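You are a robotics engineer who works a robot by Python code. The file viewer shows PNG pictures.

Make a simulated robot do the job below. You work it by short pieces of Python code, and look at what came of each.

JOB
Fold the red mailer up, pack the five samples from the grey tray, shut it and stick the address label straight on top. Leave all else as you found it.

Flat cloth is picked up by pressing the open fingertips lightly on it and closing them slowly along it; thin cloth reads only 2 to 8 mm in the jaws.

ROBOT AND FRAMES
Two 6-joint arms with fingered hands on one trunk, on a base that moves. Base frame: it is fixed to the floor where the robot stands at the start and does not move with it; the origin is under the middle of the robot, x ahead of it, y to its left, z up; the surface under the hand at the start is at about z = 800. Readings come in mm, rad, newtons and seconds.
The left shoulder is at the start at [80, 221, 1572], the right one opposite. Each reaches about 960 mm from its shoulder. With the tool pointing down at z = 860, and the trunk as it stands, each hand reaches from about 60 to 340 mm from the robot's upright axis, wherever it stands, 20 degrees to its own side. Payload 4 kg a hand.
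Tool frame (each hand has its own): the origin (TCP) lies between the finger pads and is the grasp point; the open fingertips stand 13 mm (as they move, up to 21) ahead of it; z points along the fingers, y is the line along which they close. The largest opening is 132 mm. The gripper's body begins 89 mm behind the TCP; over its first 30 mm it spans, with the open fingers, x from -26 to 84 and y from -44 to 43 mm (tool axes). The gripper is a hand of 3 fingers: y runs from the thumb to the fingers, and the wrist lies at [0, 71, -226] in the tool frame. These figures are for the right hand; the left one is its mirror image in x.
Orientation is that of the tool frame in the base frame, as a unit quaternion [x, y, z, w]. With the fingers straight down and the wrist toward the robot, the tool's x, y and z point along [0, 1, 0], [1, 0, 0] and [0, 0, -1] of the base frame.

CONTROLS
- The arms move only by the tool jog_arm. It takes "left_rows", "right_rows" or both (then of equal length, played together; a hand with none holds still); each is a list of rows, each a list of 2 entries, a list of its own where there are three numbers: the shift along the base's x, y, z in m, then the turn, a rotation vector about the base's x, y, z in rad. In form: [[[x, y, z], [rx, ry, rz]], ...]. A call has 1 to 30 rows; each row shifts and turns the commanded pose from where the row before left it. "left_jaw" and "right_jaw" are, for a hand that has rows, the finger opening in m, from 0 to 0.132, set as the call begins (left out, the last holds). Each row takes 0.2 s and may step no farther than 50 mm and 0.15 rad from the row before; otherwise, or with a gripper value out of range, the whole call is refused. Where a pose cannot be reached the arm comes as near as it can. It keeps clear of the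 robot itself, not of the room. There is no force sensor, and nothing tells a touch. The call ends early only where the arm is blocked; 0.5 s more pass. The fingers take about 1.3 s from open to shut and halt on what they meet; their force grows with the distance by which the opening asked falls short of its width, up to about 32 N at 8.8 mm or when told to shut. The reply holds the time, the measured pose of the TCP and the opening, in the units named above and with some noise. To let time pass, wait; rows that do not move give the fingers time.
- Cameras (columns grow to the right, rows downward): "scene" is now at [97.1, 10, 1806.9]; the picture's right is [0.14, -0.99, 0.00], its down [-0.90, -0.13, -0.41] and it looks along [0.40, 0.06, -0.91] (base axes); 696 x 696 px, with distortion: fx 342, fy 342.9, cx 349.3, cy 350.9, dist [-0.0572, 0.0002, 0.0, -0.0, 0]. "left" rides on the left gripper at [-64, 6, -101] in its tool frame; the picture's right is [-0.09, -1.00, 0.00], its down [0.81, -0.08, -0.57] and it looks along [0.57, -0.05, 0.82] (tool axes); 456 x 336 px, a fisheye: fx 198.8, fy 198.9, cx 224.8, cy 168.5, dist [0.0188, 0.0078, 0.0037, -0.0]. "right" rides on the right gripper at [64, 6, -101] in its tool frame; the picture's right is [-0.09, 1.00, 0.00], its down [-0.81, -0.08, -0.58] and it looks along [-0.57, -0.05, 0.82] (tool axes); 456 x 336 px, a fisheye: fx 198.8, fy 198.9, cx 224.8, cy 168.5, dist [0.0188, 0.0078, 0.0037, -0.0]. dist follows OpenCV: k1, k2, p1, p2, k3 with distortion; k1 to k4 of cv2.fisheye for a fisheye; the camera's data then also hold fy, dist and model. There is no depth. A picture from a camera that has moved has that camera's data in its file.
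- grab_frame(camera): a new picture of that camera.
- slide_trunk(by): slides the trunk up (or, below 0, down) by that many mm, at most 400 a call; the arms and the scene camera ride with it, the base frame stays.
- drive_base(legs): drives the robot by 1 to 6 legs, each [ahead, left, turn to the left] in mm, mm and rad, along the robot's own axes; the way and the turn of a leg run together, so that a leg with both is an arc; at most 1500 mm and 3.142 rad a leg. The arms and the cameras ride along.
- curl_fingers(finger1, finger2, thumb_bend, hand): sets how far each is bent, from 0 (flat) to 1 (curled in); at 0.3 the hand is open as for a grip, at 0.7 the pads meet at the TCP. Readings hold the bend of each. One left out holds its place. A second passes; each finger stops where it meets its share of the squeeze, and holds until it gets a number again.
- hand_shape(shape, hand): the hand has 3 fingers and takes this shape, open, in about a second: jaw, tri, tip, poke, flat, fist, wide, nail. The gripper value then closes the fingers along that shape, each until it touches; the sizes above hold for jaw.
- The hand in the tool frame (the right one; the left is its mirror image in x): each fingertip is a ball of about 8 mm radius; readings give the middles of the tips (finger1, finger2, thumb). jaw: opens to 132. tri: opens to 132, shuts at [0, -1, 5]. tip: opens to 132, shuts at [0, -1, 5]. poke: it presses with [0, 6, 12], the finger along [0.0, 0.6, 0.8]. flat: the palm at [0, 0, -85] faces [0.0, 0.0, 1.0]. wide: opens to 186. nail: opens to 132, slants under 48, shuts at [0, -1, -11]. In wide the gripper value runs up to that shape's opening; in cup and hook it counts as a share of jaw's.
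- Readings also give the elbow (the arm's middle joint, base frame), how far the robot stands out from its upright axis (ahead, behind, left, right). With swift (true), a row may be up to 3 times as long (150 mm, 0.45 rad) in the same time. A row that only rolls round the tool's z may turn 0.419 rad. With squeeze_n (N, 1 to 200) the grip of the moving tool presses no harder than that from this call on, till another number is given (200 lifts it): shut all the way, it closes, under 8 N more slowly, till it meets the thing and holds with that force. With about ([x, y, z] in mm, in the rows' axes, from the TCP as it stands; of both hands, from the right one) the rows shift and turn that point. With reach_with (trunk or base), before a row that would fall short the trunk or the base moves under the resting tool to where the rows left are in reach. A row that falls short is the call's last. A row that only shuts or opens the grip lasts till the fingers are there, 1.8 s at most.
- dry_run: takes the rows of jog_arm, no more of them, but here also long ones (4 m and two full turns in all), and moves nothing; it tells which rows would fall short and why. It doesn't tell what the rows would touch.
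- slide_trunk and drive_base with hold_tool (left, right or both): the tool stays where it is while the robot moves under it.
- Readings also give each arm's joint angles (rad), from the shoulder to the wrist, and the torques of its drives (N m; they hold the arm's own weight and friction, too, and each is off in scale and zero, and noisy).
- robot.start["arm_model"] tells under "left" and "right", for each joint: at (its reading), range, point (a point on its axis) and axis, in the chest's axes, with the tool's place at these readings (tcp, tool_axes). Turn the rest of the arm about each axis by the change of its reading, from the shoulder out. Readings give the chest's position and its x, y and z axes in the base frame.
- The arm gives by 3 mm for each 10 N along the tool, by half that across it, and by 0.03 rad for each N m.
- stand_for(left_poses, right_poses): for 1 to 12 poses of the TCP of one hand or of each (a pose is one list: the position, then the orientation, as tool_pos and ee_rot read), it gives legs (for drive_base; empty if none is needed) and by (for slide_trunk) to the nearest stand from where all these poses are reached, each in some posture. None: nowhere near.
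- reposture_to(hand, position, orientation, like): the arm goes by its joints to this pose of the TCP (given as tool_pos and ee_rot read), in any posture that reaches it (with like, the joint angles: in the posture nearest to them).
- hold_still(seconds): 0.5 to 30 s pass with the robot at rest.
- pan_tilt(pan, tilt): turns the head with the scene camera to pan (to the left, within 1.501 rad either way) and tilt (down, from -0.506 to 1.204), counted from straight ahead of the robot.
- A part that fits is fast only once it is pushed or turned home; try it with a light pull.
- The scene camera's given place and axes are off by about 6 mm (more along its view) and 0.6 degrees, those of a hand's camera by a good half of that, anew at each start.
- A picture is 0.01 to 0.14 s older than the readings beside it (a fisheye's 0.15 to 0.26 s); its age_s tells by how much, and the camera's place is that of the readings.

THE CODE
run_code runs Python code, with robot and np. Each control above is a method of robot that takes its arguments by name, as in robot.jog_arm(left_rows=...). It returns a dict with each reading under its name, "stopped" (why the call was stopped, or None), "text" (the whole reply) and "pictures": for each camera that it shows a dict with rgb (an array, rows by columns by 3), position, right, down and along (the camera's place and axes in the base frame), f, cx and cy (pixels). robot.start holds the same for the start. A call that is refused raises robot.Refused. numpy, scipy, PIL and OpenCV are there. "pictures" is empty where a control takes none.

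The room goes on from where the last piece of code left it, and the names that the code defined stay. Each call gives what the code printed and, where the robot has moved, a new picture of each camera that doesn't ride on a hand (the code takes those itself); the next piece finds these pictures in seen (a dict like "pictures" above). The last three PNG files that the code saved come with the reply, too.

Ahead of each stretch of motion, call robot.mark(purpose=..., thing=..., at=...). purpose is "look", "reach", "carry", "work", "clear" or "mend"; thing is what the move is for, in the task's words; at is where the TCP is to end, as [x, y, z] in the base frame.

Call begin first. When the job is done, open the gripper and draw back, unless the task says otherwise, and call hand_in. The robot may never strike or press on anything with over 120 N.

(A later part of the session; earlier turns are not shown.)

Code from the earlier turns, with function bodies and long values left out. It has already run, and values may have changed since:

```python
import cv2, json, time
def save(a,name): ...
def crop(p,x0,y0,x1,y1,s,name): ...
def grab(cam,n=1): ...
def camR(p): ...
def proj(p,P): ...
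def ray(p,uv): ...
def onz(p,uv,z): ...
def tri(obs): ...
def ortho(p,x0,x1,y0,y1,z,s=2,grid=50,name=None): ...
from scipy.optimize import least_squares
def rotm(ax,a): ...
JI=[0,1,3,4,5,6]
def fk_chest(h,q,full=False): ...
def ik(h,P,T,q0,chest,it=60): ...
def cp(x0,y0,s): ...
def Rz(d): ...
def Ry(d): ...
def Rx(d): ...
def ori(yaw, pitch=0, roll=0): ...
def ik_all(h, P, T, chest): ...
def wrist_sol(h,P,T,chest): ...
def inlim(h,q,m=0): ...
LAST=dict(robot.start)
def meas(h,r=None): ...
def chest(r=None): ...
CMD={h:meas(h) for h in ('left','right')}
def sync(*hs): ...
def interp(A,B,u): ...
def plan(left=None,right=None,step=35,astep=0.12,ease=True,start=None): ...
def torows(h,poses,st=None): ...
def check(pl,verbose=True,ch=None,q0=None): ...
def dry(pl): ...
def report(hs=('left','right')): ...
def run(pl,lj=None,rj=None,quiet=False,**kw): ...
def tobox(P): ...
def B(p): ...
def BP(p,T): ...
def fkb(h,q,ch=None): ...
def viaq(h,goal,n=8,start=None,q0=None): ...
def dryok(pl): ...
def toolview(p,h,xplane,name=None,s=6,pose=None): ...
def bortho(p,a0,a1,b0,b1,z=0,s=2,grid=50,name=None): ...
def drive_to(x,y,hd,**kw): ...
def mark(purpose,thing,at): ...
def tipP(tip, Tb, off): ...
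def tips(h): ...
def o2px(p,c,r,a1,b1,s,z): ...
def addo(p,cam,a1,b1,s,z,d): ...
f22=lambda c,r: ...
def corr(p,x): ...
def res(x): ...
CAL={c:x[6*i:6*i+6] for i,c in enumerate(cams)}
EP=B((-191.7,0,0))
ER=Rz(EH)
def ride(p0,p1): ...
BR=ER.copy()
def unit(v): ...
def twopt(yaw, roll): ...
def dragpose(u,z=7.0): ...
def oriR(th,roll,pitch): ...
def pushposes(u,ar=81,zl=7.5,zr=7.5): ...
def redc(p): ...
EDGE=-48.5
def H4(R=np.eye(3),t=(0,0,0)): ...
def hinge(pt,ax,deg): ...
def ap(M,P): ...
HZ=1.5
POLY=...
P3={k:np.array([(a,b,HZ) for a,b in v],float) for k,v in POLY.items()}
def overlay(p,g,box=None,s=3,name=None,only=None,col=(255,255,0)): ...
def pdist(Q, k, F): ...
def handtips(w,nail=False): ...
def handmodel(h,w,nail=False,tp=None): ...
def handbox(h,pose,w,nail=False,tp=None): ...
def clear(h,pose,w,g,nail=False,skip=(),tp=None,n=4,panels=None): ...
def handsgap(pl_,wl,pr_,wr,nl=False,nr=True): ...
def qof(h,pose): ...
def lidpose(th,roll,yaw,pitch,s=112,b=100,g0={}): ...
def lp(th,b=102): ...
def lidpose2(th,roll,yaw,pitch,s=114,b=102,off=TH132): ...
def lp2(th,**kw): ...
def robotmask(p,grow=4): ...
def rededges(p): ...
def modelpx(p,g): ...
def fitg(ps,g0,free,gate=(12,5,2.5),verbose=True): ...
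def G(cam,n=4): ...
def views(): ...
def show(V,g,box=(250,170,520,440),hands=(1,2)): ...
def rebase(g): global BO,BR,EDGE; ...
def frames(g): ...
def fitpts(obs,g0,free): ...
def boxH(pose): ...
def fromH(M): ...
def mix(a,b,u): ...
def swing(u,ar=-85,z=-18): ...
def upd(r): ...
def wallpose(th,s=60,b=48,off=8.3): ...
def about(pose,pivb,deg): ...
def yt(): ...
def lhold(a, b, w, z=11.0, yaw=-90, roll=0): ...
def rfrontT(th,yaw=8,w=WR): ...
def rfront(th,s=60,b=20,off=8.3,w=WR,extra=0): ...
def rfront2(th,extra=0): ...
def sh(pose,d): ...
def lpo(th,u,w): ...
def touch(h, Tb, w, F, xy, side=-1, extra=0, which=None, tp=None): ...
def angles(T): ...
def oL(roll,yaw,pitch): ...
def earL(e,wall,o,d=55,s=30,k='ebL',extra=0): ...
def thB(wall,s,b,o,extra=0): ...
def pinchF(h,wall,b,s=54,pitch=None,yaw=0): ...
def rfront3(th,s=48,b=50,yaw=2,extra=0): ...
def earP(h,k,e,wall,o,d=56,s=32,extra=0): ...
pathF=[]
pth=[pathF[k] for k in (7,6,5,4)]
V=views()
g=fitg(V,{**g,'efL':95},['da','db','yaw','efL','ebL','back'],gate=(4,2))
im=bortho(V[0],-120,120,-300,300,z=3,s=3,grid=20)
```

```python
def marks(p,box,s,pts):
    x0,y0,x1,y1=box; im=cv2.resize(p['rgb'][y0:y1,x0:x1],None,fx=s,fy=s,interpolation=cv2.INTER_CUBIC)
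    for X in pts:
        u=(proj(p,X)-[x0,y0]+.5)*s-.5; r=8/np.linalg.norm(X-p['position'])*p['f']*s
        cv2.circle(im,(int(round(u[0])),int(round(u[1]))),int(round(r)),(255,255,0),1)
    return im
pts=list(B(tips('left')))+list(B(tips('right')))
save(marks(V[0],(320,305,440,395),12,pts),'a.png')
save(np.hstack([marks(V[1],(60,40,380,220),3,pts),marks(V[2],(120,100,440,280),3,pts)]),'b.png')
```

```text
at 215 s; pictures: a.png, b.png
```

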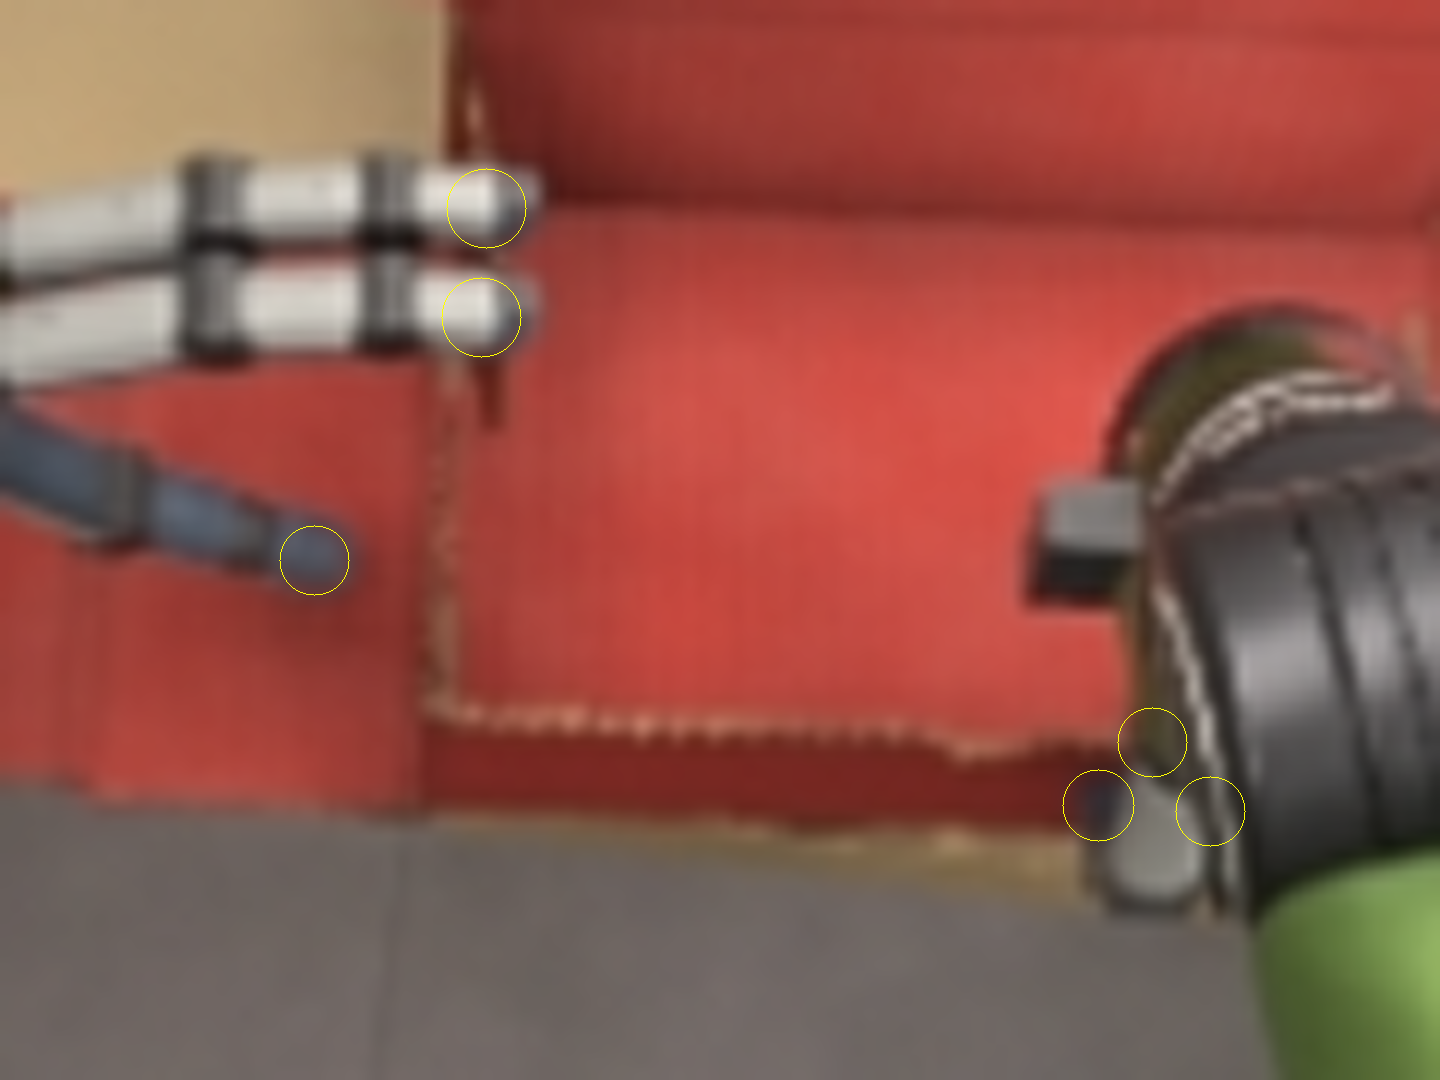

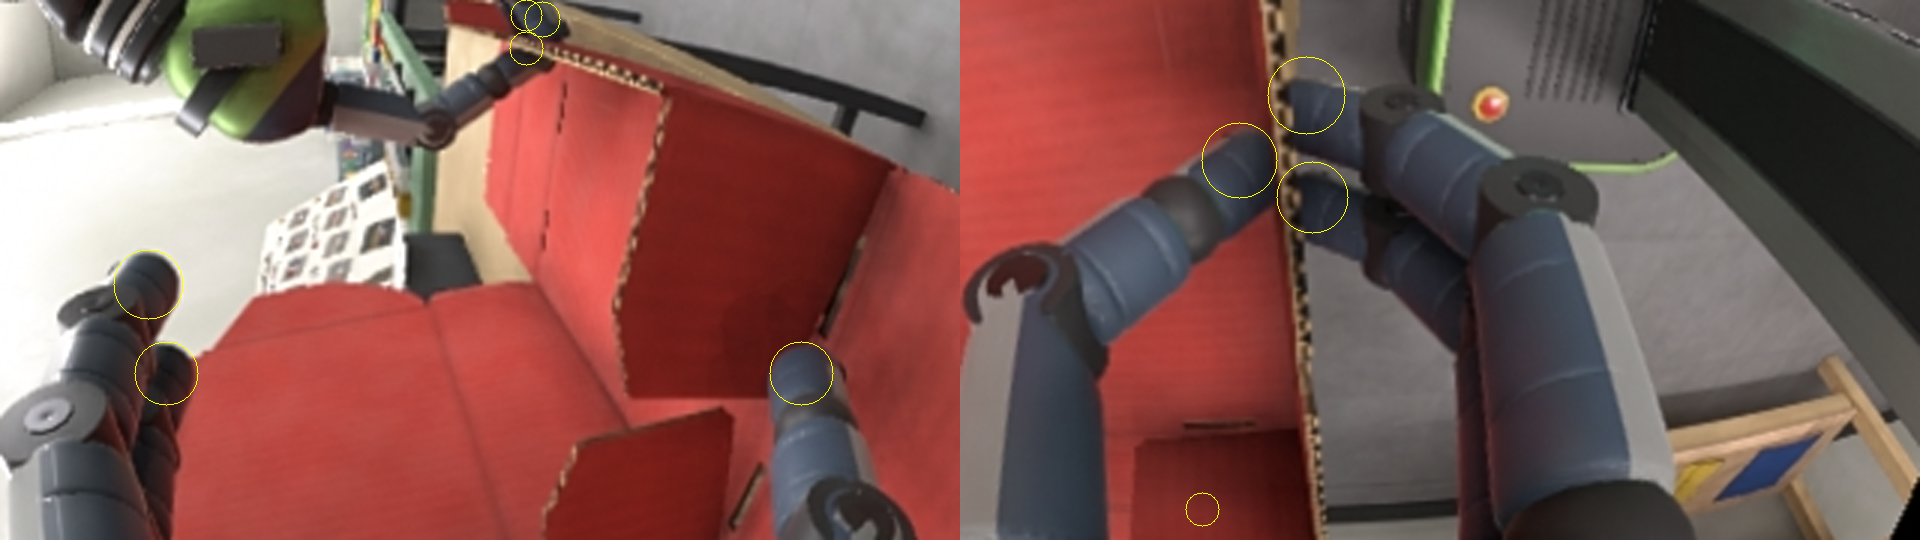

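```python
raw=grab('scene',2); p0=corr(raw,CAL['scene'])
Xs=B(np.array([[a,b,z] for a in (-80,80) for b in (-200,0,200) for z in (0,150)],float))
tgt=proj(p0,Xs-BR@np.array([-1.0,5.6,0]))
c0=CAL['scene'].copy()
so=least_squares(lambda c:np.r_[(proj(corr(raw,c),Xs)-tgt).ravel(),(c-c0)*np.array([.1,.1,.1,.5,.5,.5])],c0); CAL['scene']=so.x; print(so.x)
POLY['base']=[(-80,-125.3),(80,-125.3),(80,125.3),(-80,125.3)]
V=views(); g.update(efL=94,ebL=101,da=-1,db=4.5,yaw=0.6); g=fitg(V[:1],g,['da','db','yaw','back'],gate=(4,2)); g.update(da=-1,db=4.6,yaw=0.5); rebase(g); print(EDGE,yt()); show(V,g); report()
```

```text
[-3.53 -0.78 -2.79  0.06  0.24 -0.05]
{'da': -0.6, 'db': 4.0, 'yaw': 0.0, 'back': 82.5} n [418] of [507] rms 0.48
-83.62391025418928 6.0584979082487305
left box [-30.6 130.5 107.8] err [ 0.  -0.6 -1. ] rot [-0.1 -0.  -0.1] w 131.7 tq [ 0.35  7.9   6.44  0.37 -0.12 -0.11]
right box [-84.  -44.7  53.4] err [-1.8 -1.3 -0.1] rot [-0.6  0.2 -0.4] w 1.8 tq [0.63 4.14 6.84 0.09 0.25 0.11]
at 215 s; pictures: a.png, b.png
```

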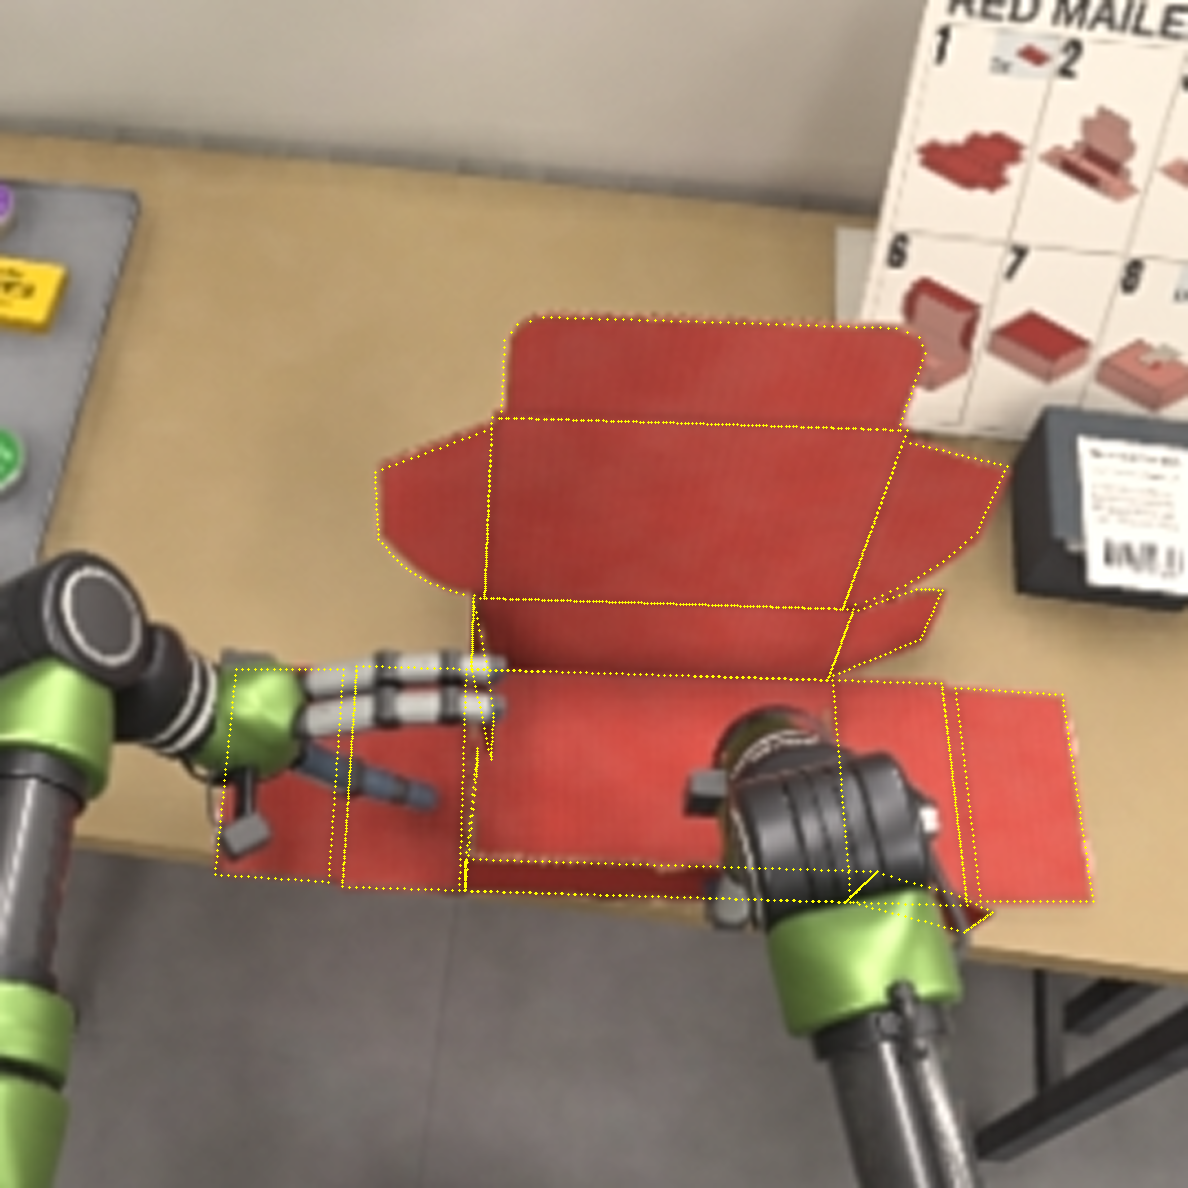

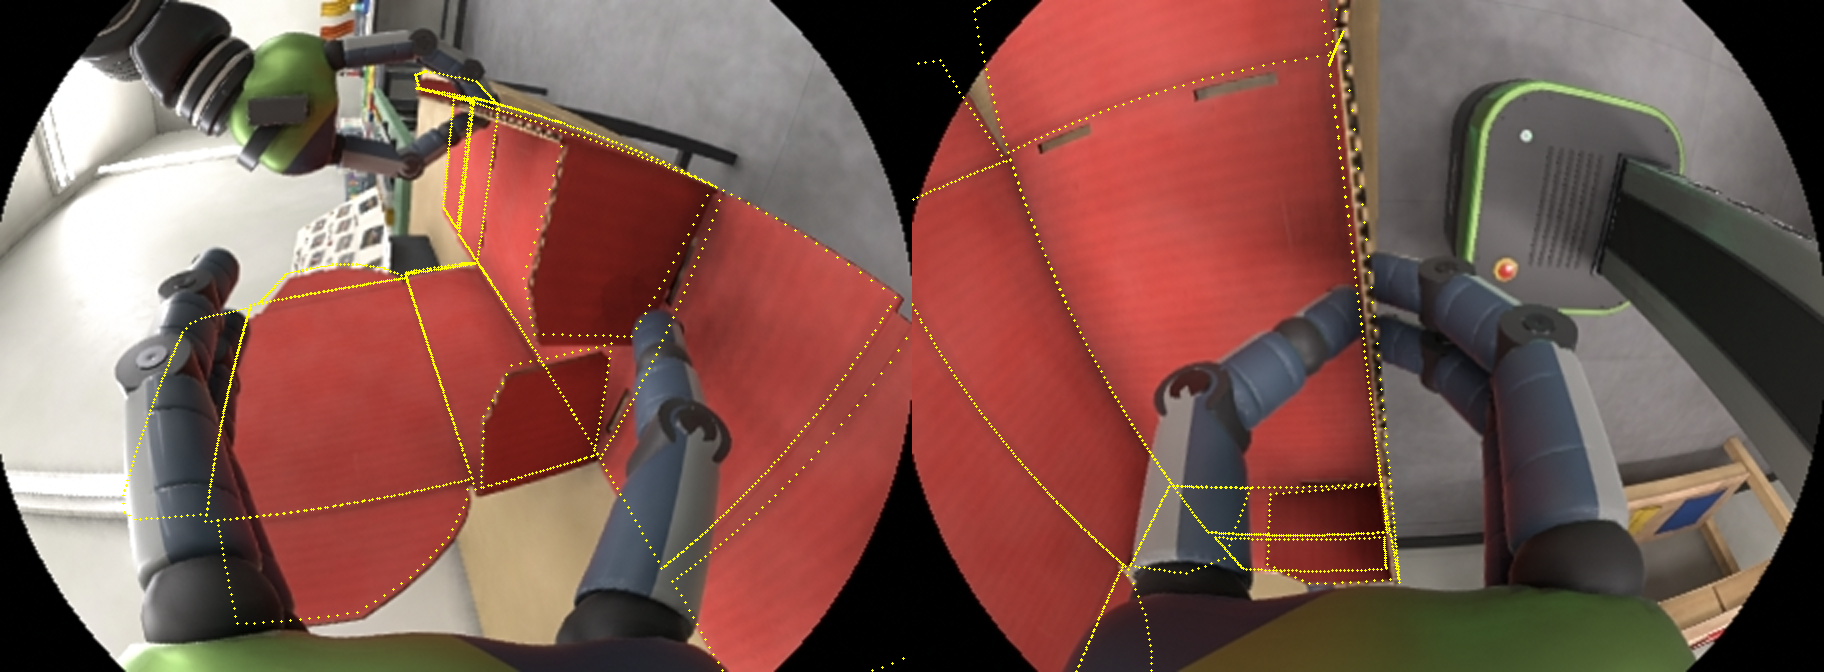

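```python
CB,CO,CS,CE=125.4,200.5,207.0,281.0
def _frames0(g):
    f=lambda k:g.get(k,0.)
    F={'base':np.eye(4)}
    F['front']=F['base']@hinge((-80,0,HZ),(0,1,0),f('front'))
    F['back']=F['base']@hinge((80,0,HZ),(0,-1,0),f('back'))
    F['lid']=F['back']@hinge((156,0,HZ),(0,-1,0),f('lid'))
    F['tuck']=F['lid']@hinge((313.5,0,HZ),(0,-1,0),f('tuck'))
    for s,n in ((1,'L'),(-1,'R')):
        F['ef'+n]=F['front']@hinge((0,122*s,HZ),(s,0,0),f('ef'+n))
        F['eb'+n]=F['back']@hinge((0,122*s,HZ),(s,0,0),f('eb'+n))
        F['dust'+n]=F['lid']@hinge((0,114*s,HZ),(s,0,0),f('dust'+n))
        F['out'+n]=F['base']@hinge((0,CB*s,HZ),(s,0,0),f('out'+n))
        F['strip'+n]=F['out'+n]@hinge((0,CO*s,HZ),(s,0,0),f('strip'+n))
        F['in'+n]=F['strip'+n]@hinge((0,CS*s,HZ),(s,0,0),f('in'+n))
    return F
for s,n in ((1,'L'),(-1,'R')):
    POLY['out'+n]=[(-80,CB*s),(80,CB*s),(80,CO*s),(-80,CO*s)]
    POLY['strip'+n]=[(-77,CO*s),(77,CO*s),(77,CS*s),(-77,CS*s)]
    POLY['in'+n]=[(-77,CS*s),(77,CS*s),(74.5,CE*s),(-74.5,CE*s)]
    for k in ('ef','eb'): POLY[k+n]=[(a,b+s*1.0) for a,b in POLY[k+n]]
POLY['front']=[(-155,-122),(-80,-122),(-80,122),(-155,122)]; POLY['back']=[(80,-122),(156,-122),(156,122),(80,122)]
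print(type(P3['base']),np.array(P3['base']).shape)
for k in POLY: P3[k]=np.array([(a,b,HZ) for a,b in POLY[k]],float)
def oS(h,roll,dyaw,pitch):
    return Ry(-roll)@ori((-90+dyaw) if h=='left' else (90-dyaw),pitch)
def flapP(h,beta,s,a,pitch,w,dyaw=0,extra=0):
    sb=1 if h=='left' else -1; k='outL' if sb>0 else 'outR'
    tip=ap(frames({k:beta})[k],(a,sb*(CB+s),-8+extra))
    return tipP(tip,oS(h,0,dyaw,pitch),(0,-8.7-w/2,4.0))
WF=80
FL=[(0,141,-69.5,84,6),(8,141,-69,85,6),(17,138,-58,86,5),(30,132,-35,88,3),(45,122,-14,90,1),(60,112,-2,92,0),(75,102,0,94,0),(86,94,0,96,0),(88.5,72,0,97,0),(89,50,0,97,0)]
pathS=[]
for be,s,a,pi,dy in FL:
    P_=flapP('left',be,s,a,pi,WF,dy); pathS.append(P_); gg={**g,'outL':be,'front':88}; q=qof('left',P_)
    print(be,tobox(P_[0]).round(),clear('left',P_,WF,gg,n=4,skip=('thtip',)),None if q is None else q[JI].round(2))
from scipy.spatial import cKDTree
def panelgap(g,k1,k2):
    F=frames(g); V_=P3[k1]; Q=np.vstack([np.linspace(V_[i-1],V_[i],30) for i in range(len(V_))]); return round(float(pdist(ap(F[k1],Q),k2,F).min()-1.5),1)
print([(be,panelgap({**g,'outL':be},'inL','dustL')) for be in (60,68,75,82,90)])
```

```text
<class 'numpy.ndarray'> (4, 3)
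0 [-69. 265.  41.] [('table/thprox', -11.5), ('inL/thmid', 3.9), ('stripL/thmid', 69.5), ('outL/thmid', 75.9)] [ 0.55  0.01  1.21  0.71 -1.54 -2.05]
8 [-69. 266.  61.] [('table/thmid', -10.7), ('inL/thmid', 6.5), ('stripL/thmid', 69.1), ('outL/thmid', 75.5)] [ 0.56 -0.    1.28  0.73 -1.6  -2.02]
17 [-58. 261.  82.] [('inL/thmid', 9.2), ('table/thmid', 9.5), ('stripL/thmid', 65.5), ('outL/thmid', 71.8)] [ 0.53  0.01  1.32  0.75 -1.64 -1.98]
30 [-35. 247. 108.] [('inL/thmid', 13.3), ('table/thmid', 34.3), ('stripL/thmid', 57.9), ('outL/thmid', 64.1)] [ 0.48  0.06  1.32  0.79 -1.67 -1.93]
45 [-14. 222. 130.] [('inL/thmid', 16.8), ('stripL/thmid', 45.9), ('outL/thmid', 51.6), ('table/thmid', 54.4)] [ 0.4   0.11  1.3   0.83 -1.67 -1.87]
60 [ -2. 195. 142.] [('inL/thmid', 18.6), ('stripL/thmid', 34.1), ('outL/thmid', 39.2), ('table/thmid', 65.4)] [ 0.33  0.13  1.29  0.88 -1.65 -1.83]
75 [  0. 168. 146.] [('inL/thmid', 18.8), ('stripL/thmid', 23.8), ('outL/thmid', 27.5), ('efL/thmid', 58.2)] [ 0.27  0.12  1.28  0.92 -1.61 -1.8 ]
86 [  0. 151. 143.] [('inL/thmid', 17.7), ('stripL/thmid', 18.2), ('outL/thmid', 20.1), ('efL/thmid', 39.3)] [ 0.24  0.13  1.24  0.97 -1.56 -1.81]
88.5 [  0. 147. 121.] [('inL/f1tip', 12.8), ('outL/thmid', 17.2), ('stripL/thmid', 19.4), ('efL/thmid', 28.4)] [ 0.23  0.15  1.13  0.99 -1.51 -1.88]
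89 [  0. 146.  99.] [('inL/f1tip', 9.6), ('outL/thmid', 17.2), ('table/thmid', 18.8), ('efL/thmid', 27.0)] [ 0.23  0.19  1.02  0.99 -1.47 -1.94]
[(60, 23.6), (68, 8.6), (75, 6.0), (82, 6.9), (90, 8.1)]
at 215 s; pictures: none, as the robot has not moved
```

```python
def clear(h,pose,w,g,nail=False,skip=(),tp=None,n=4,panels=None):
    Q,r,lab=handbox(h,pose,w,nail,tp); F=frames(g); out={}
    keep=np.array([l not in skip for l in lab])
    for k in (panels or POLY):
        d=np.where(keep,pdist(Q,k,F)-r,999); i=d.argmin(); out[k+'/'+lab[i]]=d[i]
    ed=np.maximum(-((B(Q)-EP)@ER)[:,0],0); d=np.where(keep,np.hypot(ed,np.maximum(Q[:,2],0))-r,999); i=d.argmin(); out['table/'+lab[i]]=d[i]
    return [(k,round(float(v),1)) for k,v in sorted(out.items(),key=lambda kv:kv[1])[:n]]
THF=(0,-8.7-WF/2,4.0); o0=oS('left',0,6,84)
W1=tipP((-60,215,62),oS('left',0,4,80),THF); W2=tipP((-100,278,30),o0,THF); W3=tipP((-96,284,-14),o0,THF)
pl=plan(left=[W1,W2,W3],right=[sh(CMD['right'],(3,0,0))],step=38); check(pl)
for P_ in pl['left']+[sh(pathS[0],(0,0,-6))]+pathS[:3]: print(clear('left',P_,WF,g,n=2),clear('left',P_,132,g,n=1))
mark('reach','left side wall of the red mailer',pathS[0][0])
if dryok(pl): run(pl,lj=WF)
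V=views(); g=fitg(V,{**g,'front':87},['da','db','yaw','front'],gate=(4,2)); show(V,g); print(tips('left'),LAST['left_fingertips'])
bortho(V[1],-130,20,160,330,z=0,s=5,grid=20,name='c.png')
```

```text
left 7 rows; q end [ 0.63 -0.02  1.23  0.69 -1.58 -2.12] min [ 0.17 -0.09  1.23  0.64 -1.68 -2.12] max [ 0.63 -0.02  1.56  0.7  -1.54 -1.62] maxdq 0.14  
right 7 rows; q end [-0.32 -0.18  1.84 -0.17 -0.98 -2.88] min [-0.32 -0.19  1.84 -0.17 -0.98 -2.88] max [-0.32 -0.18  1.85 -0.17 -0.98 -2.88] maxdq 0.00  
[('efL/thtip', 26.3), ('stripL/thmid', 42.6)] [('outL/thtip', 24.4)]
[('inL/thmid', 41.7), ('table/thmid', 44.7)] [('outL/thtip', 24.9)]
[('inL/thmid', 39.2), ('table/thmid', 43.2)] [('inL/thtip', 23.7)]
[('inL/thmid', 27.4), ('table/thmid', 38.0)] [('inL/thtip', 10.3)]
[('inL/thmid', 26.9), ('table/thmid', 44.4)] [('inL/thtip', 12.7)]
[('inL/thtip', 13.6), ('table/thtip', 35.7)] [('inL/thtip', 24.0)]
[('inL/thtip', 17.1), ('table/thtip', 34.2)] [('table/thtip', 34.8)]
[('table/thtip', 6.0), ('inL/thtip', 6.1)] [('table/thtip', 6.6)]
[('inL/thtip', 0.1), ('table/thtip', 6.0)] [('table/thtip', 6.6)]
[('inL/thmid', -3.3), ('table/thtip', 9.6)] [('inL/thmid', 2.1)]
[('table/thmid', 12.5), ('inL/thmid', 14.1)] [('inL/thtip', -4.2)]
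left box [-95.  284.6  36.6] err [0.9 1.7 1.7] rot [-0.2  0.3  0. ] w 80.1 tq [-0.25  7.06  5.53  0.38 -0.43 -0.11]
right box [-80.  -45.4  52.5] err [-0.8 -1.9 -1. ] rot [-0.6  0.4 -0.3] w 2.0 tq [ 1.59  4.14  6.26 -0.23  0.37  0.03]
{'da': 0.9, 'db': -1.1, 'yaw': -0.5, 'front': 89.5} n [489, 352, 255] of [575, 369, 296] rms 0.52
[[-105.7   273.88   84.04]
 [ -81.82  276.36   84.21]
 [ -95.13  285.2   -12.69]] [[-12.0, 48.1, 4.6], [12.0, 48.4, 4.6], [0.2, -49.1, 4.4]]
at 218 s; pictures: scene, a.png, b.png, c.png
```

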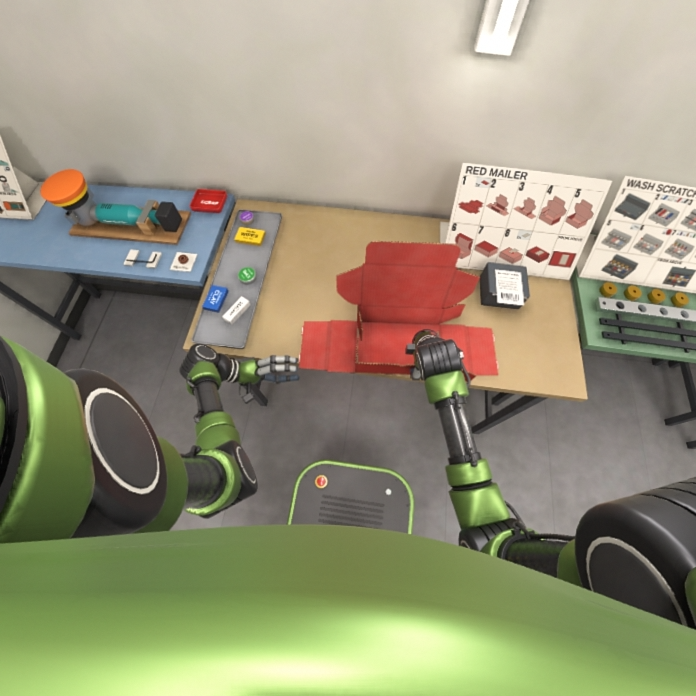

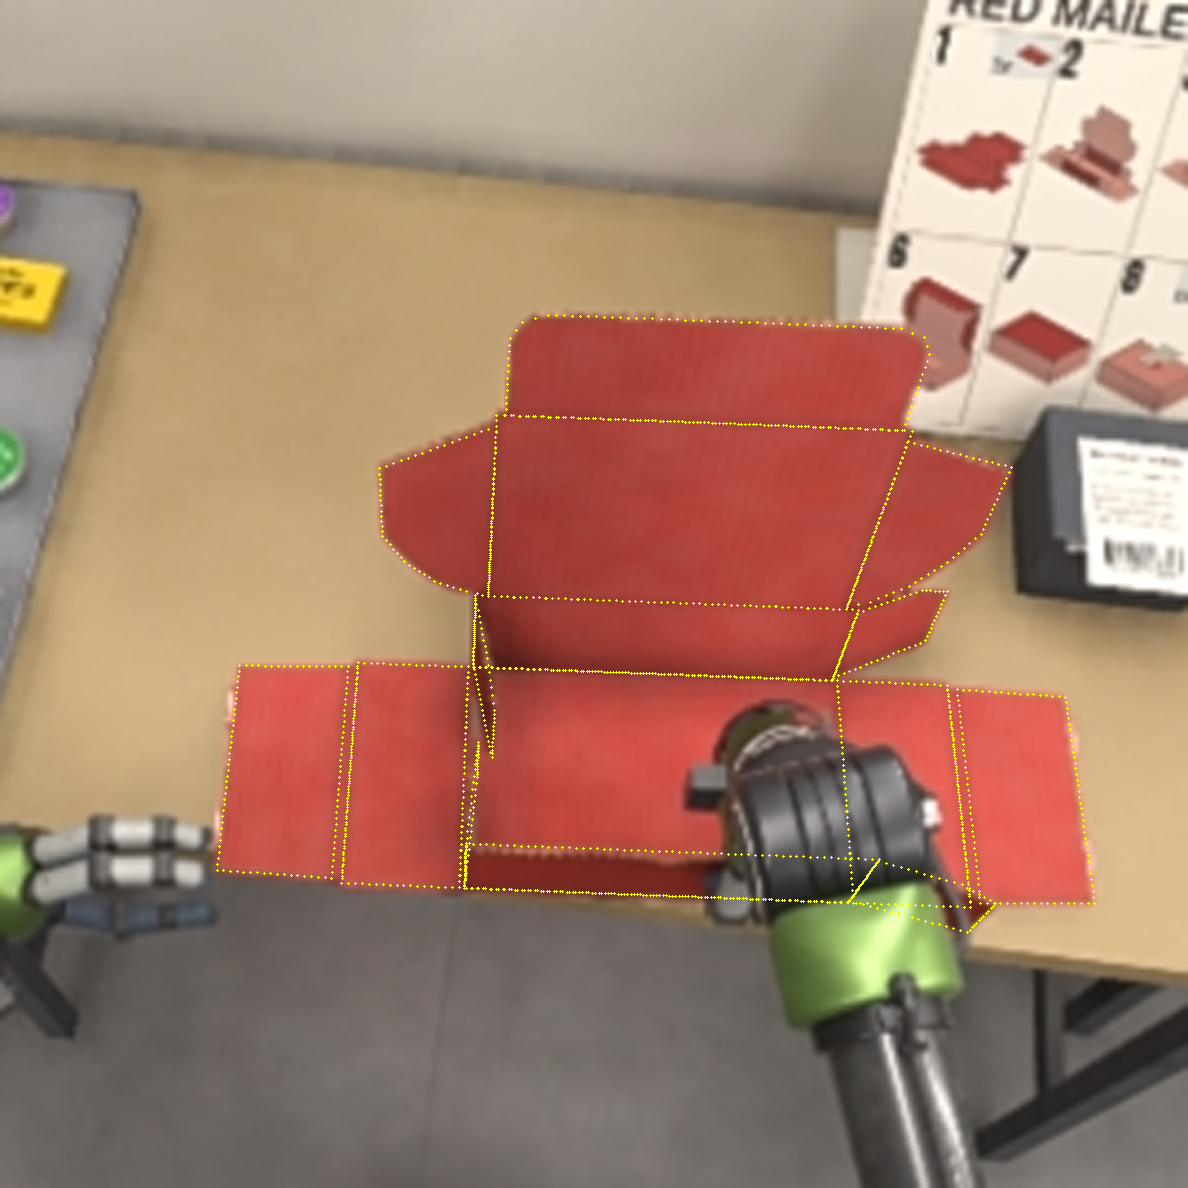

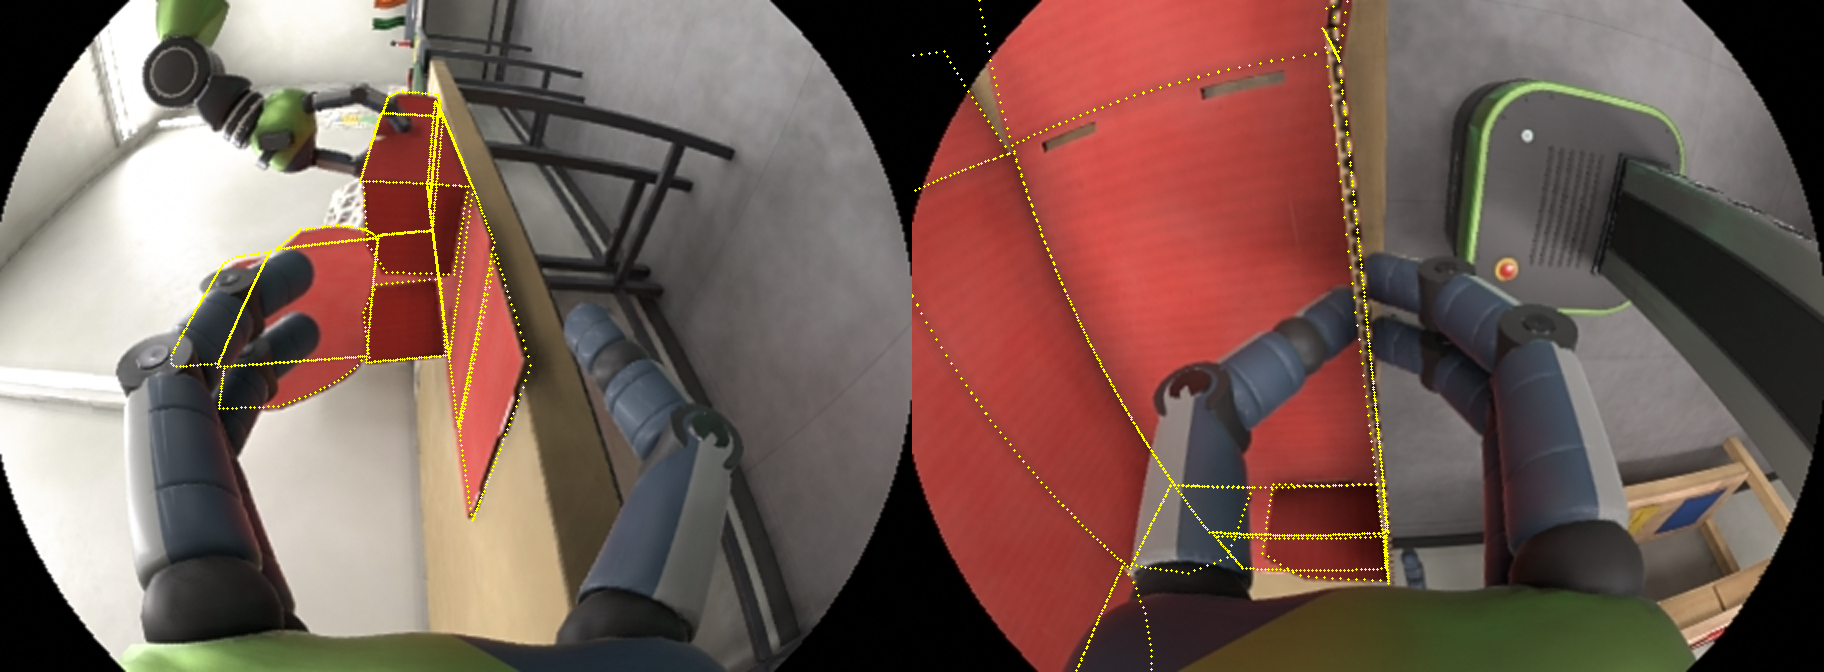

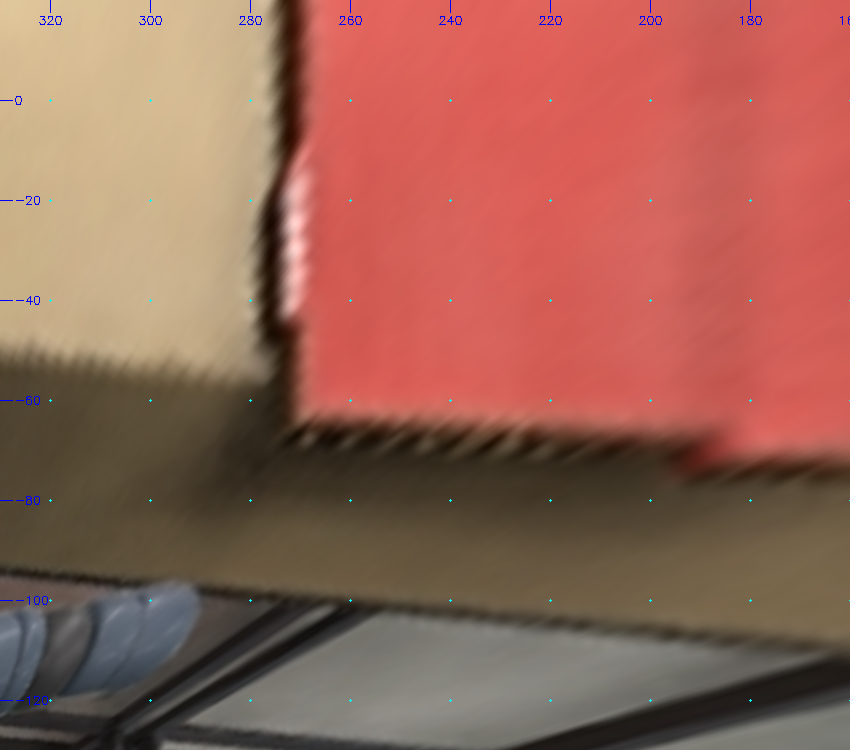

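```python
FL=[(0,141,-71.5,84,6,-6),(0,141,-71.5,84,6,0),(5,141,-71,85,6,0),(10,140,-67,85,6,0),(18,138,-56,86,5,0),(30,132,-35,88,3,0)]
pathS=[flapP('left',be,s,a,pi,WF,dy,ex) for be,s,a,pi,dy,ex in FL]
mark('work','raise the left side wall of the red mailer',flapP('left',89,50,0,97,WF)[0])
pl=plan(left=pathS,step=[14,8,10,12,18,22]); check(pl)
if dryok(pl): run(pl)
V=views(); g=fitg(V,{**g,'outL':29},['da','db','yaw','outL','inL'],gate=(8,4,2)); show(V,g); print(tips('left'))
```

```text
left 10 rows; q end [ 0.47  0.06  1.32  0.79 -1.67 -1.92] min [ 0.47 -0.02  1.19  0.69 -1.67 -2.1 ] max [ 0.61  0.06  1.33  0.79 -1.53 -1.92] maxdq 0.04  
left box [-35.1 246.7 108.4] err [ 0.  -0.1  0.3] rot [ 0.2 -0.1  0.3] w 80.1 tq [ 0.06  9.46  5.9   0.78 -0.3  -0.09]
{'da': 4.1, 'db': -4.0, 'yaw': -2.2, 'outL': 23.3, 'inL': 12.1} n [468, 520, 241] of [555, 581, 287] rms 0.48
[[-46.8  239.54 156.26]
 [-22.84 240.9  156.62]
 [-35.12 244.05  58.66]]
at 220 s; pictures: scene, a.png, b.png
```

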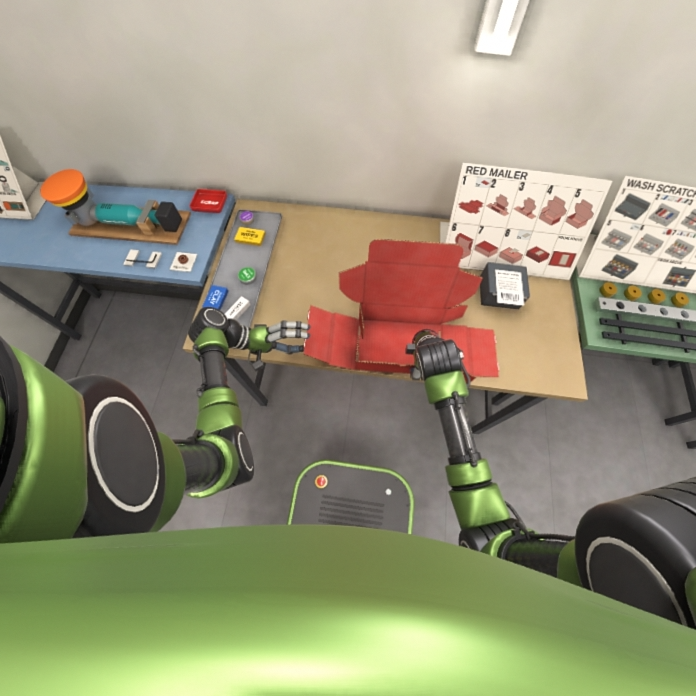

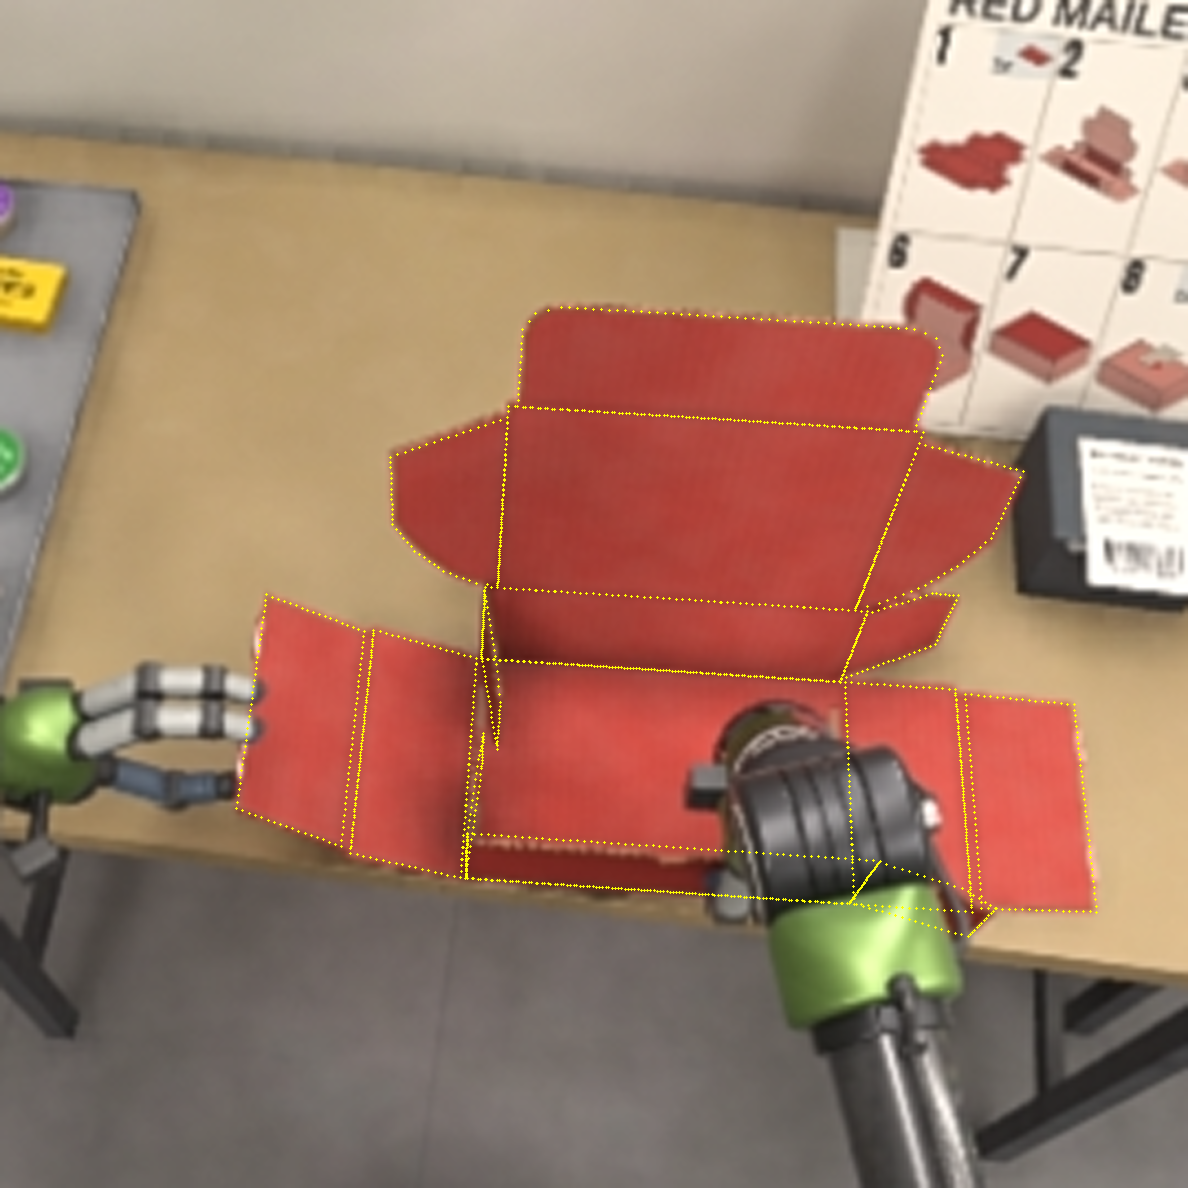

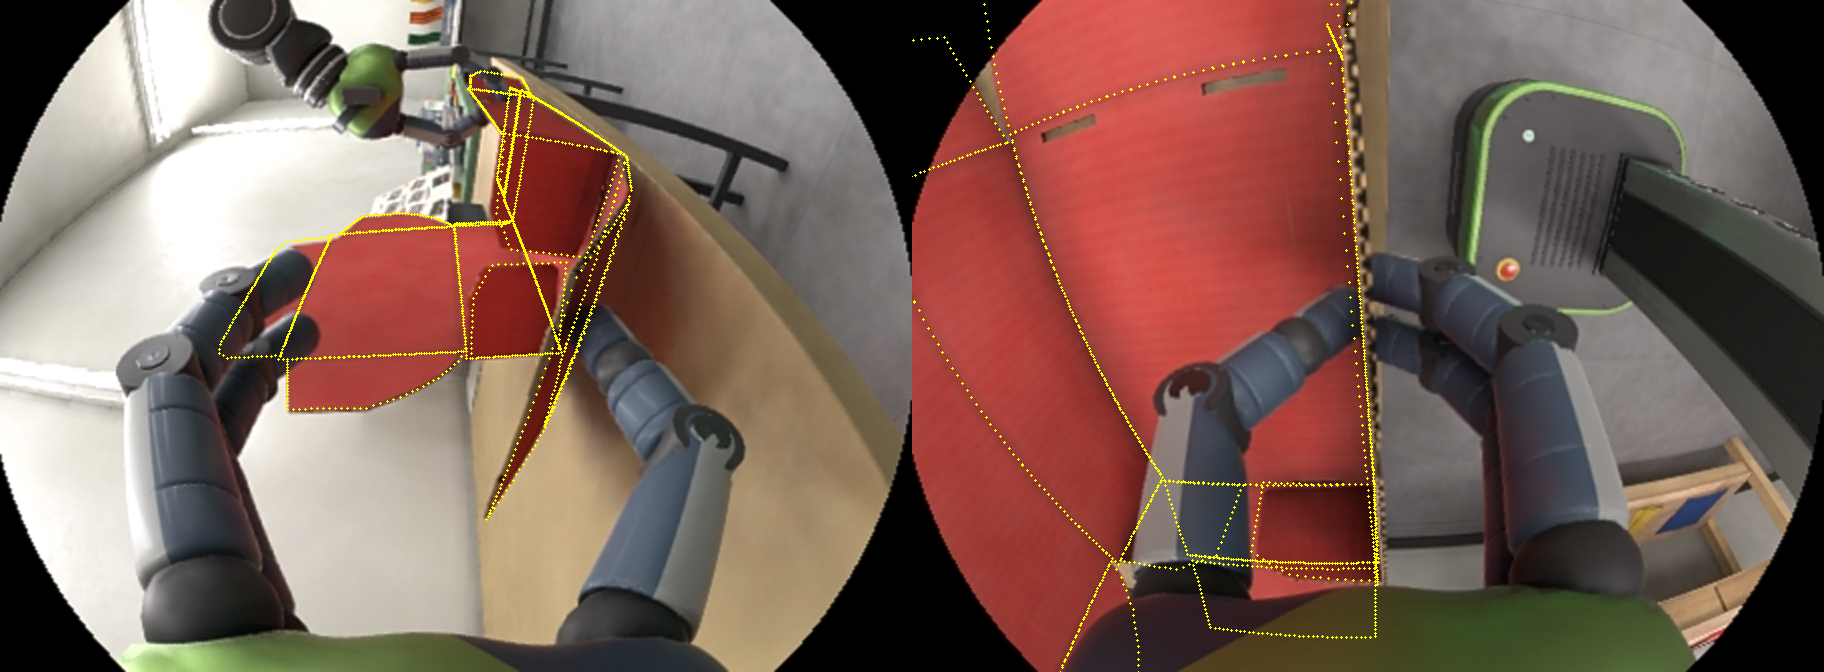

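```python
g2=fitg(V,g,['da','db','yaw','roll','dz','pitch','outL','inL','front'],gate=(4,2)); report(); print(tips('right'))
```

```text
{'da': 4.4, 'db': -3.0, 'yaw': -2.2, 'roll': 0.5, 'dz': 0.3, 'pitch': 0.2, 'outL': 22.7, 'inL': 11.8, 'front': 87.5} n [468, 521, 243] of [555, 581, 287] rms 0.45
left box [-35.1 246.7 108.4] err [ 0.  -0.1  0.3] rot [ 0.2 -0.1  0.3] w 80.1 tq [ 0.06  9.46  5.9   0.78 -0.3  -0.09]
right box [-79.7 -45.2  52.3] err [-0.5 -1.8 -1.2] rot [-0.7 -0.  -0.5] w 2.1 tq [ 1.08  2.73  6.23 -0.09  0.01  0.02]
[[-87.14 -57.41  47.66]
 [-85.94 -33.42  48.35]
 [-72.29 -45.37  49.9 ]]
at 220 s; pictures: none, as the robot has not moved
```

```python
g.update({k:g2[k] for k in ('da','db','yaw','outL','inL','front')}); g['db']=-3.0; rebase(g)
FL=[(45,118,-30,90,1),(60,106,-24,92,0),(75,97,-19,94,0),(86,91,-16,96,0),(88.5,70,-15,97,0),(89.5,50,-15,97,0)]
pathS=[flapP('left',be,s,a,pi,WF,dy) for be,s,a,pi,dy in FL]
pl=plan(left=pathS,right=[sh(CMD['right'],(0,0,-2))],step=20); check(pl)
if dryok(pl): run(pl)
V=views(); g=fitg(V,{**g,'outL':87,'inL':10},['da','db','yaw','outL','inL'],gate=(8,4,2)); show(V,g); print(tips('left'))
```

```text
left 9 rows; q end [ 0.22  0.2   1.    0.98 -1.49 -1.96] min [ 0.22  0.07  1.    0.8  -1.68 -1.96] max [ 0.45  0.2   1.31  0.98 -1.49 -1.83] maxdq 0.10  
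right 9 rows; q end [-0.32 -0.18  1.83 -0.17 -0.98 -2.88] min [-0.32 -0.18  1.83 -0.17 -0.98 -2.88] max [-0.32 -0.18  1.84 -0.17 -0.98 -2.88] maxdq 0.00  
left box [-15.5 146.5 100.3] err [-0.5  1.3  1. ] rot [ 0.3  0.2 -0.2] w 80.6 tq [-0.77  9.84  5.45  0.38 -0.3  -0.07]
right box [-82.1 -45.4  52.2] err [-0.2 -1.8  0.7] rot [-0.7 -0.2 -0.5] w 1.8 tq [ 1.13  0.84  4.41  0.11 -0.04  0.  ]
{'da': 1.0, 'db': -0.1, 'yaw': -0.4, 'outL': 84.3, 'inL': 9.0} n [435, 404, 251] of [522, 413, 291] rms 0.50
[[-27.36 147.62 148.64]
 [ -3.36 147.57 148.87]
 [-15.68 136.87  50.29]]
at 223 s; pictures: scene, a.png, b.png
```

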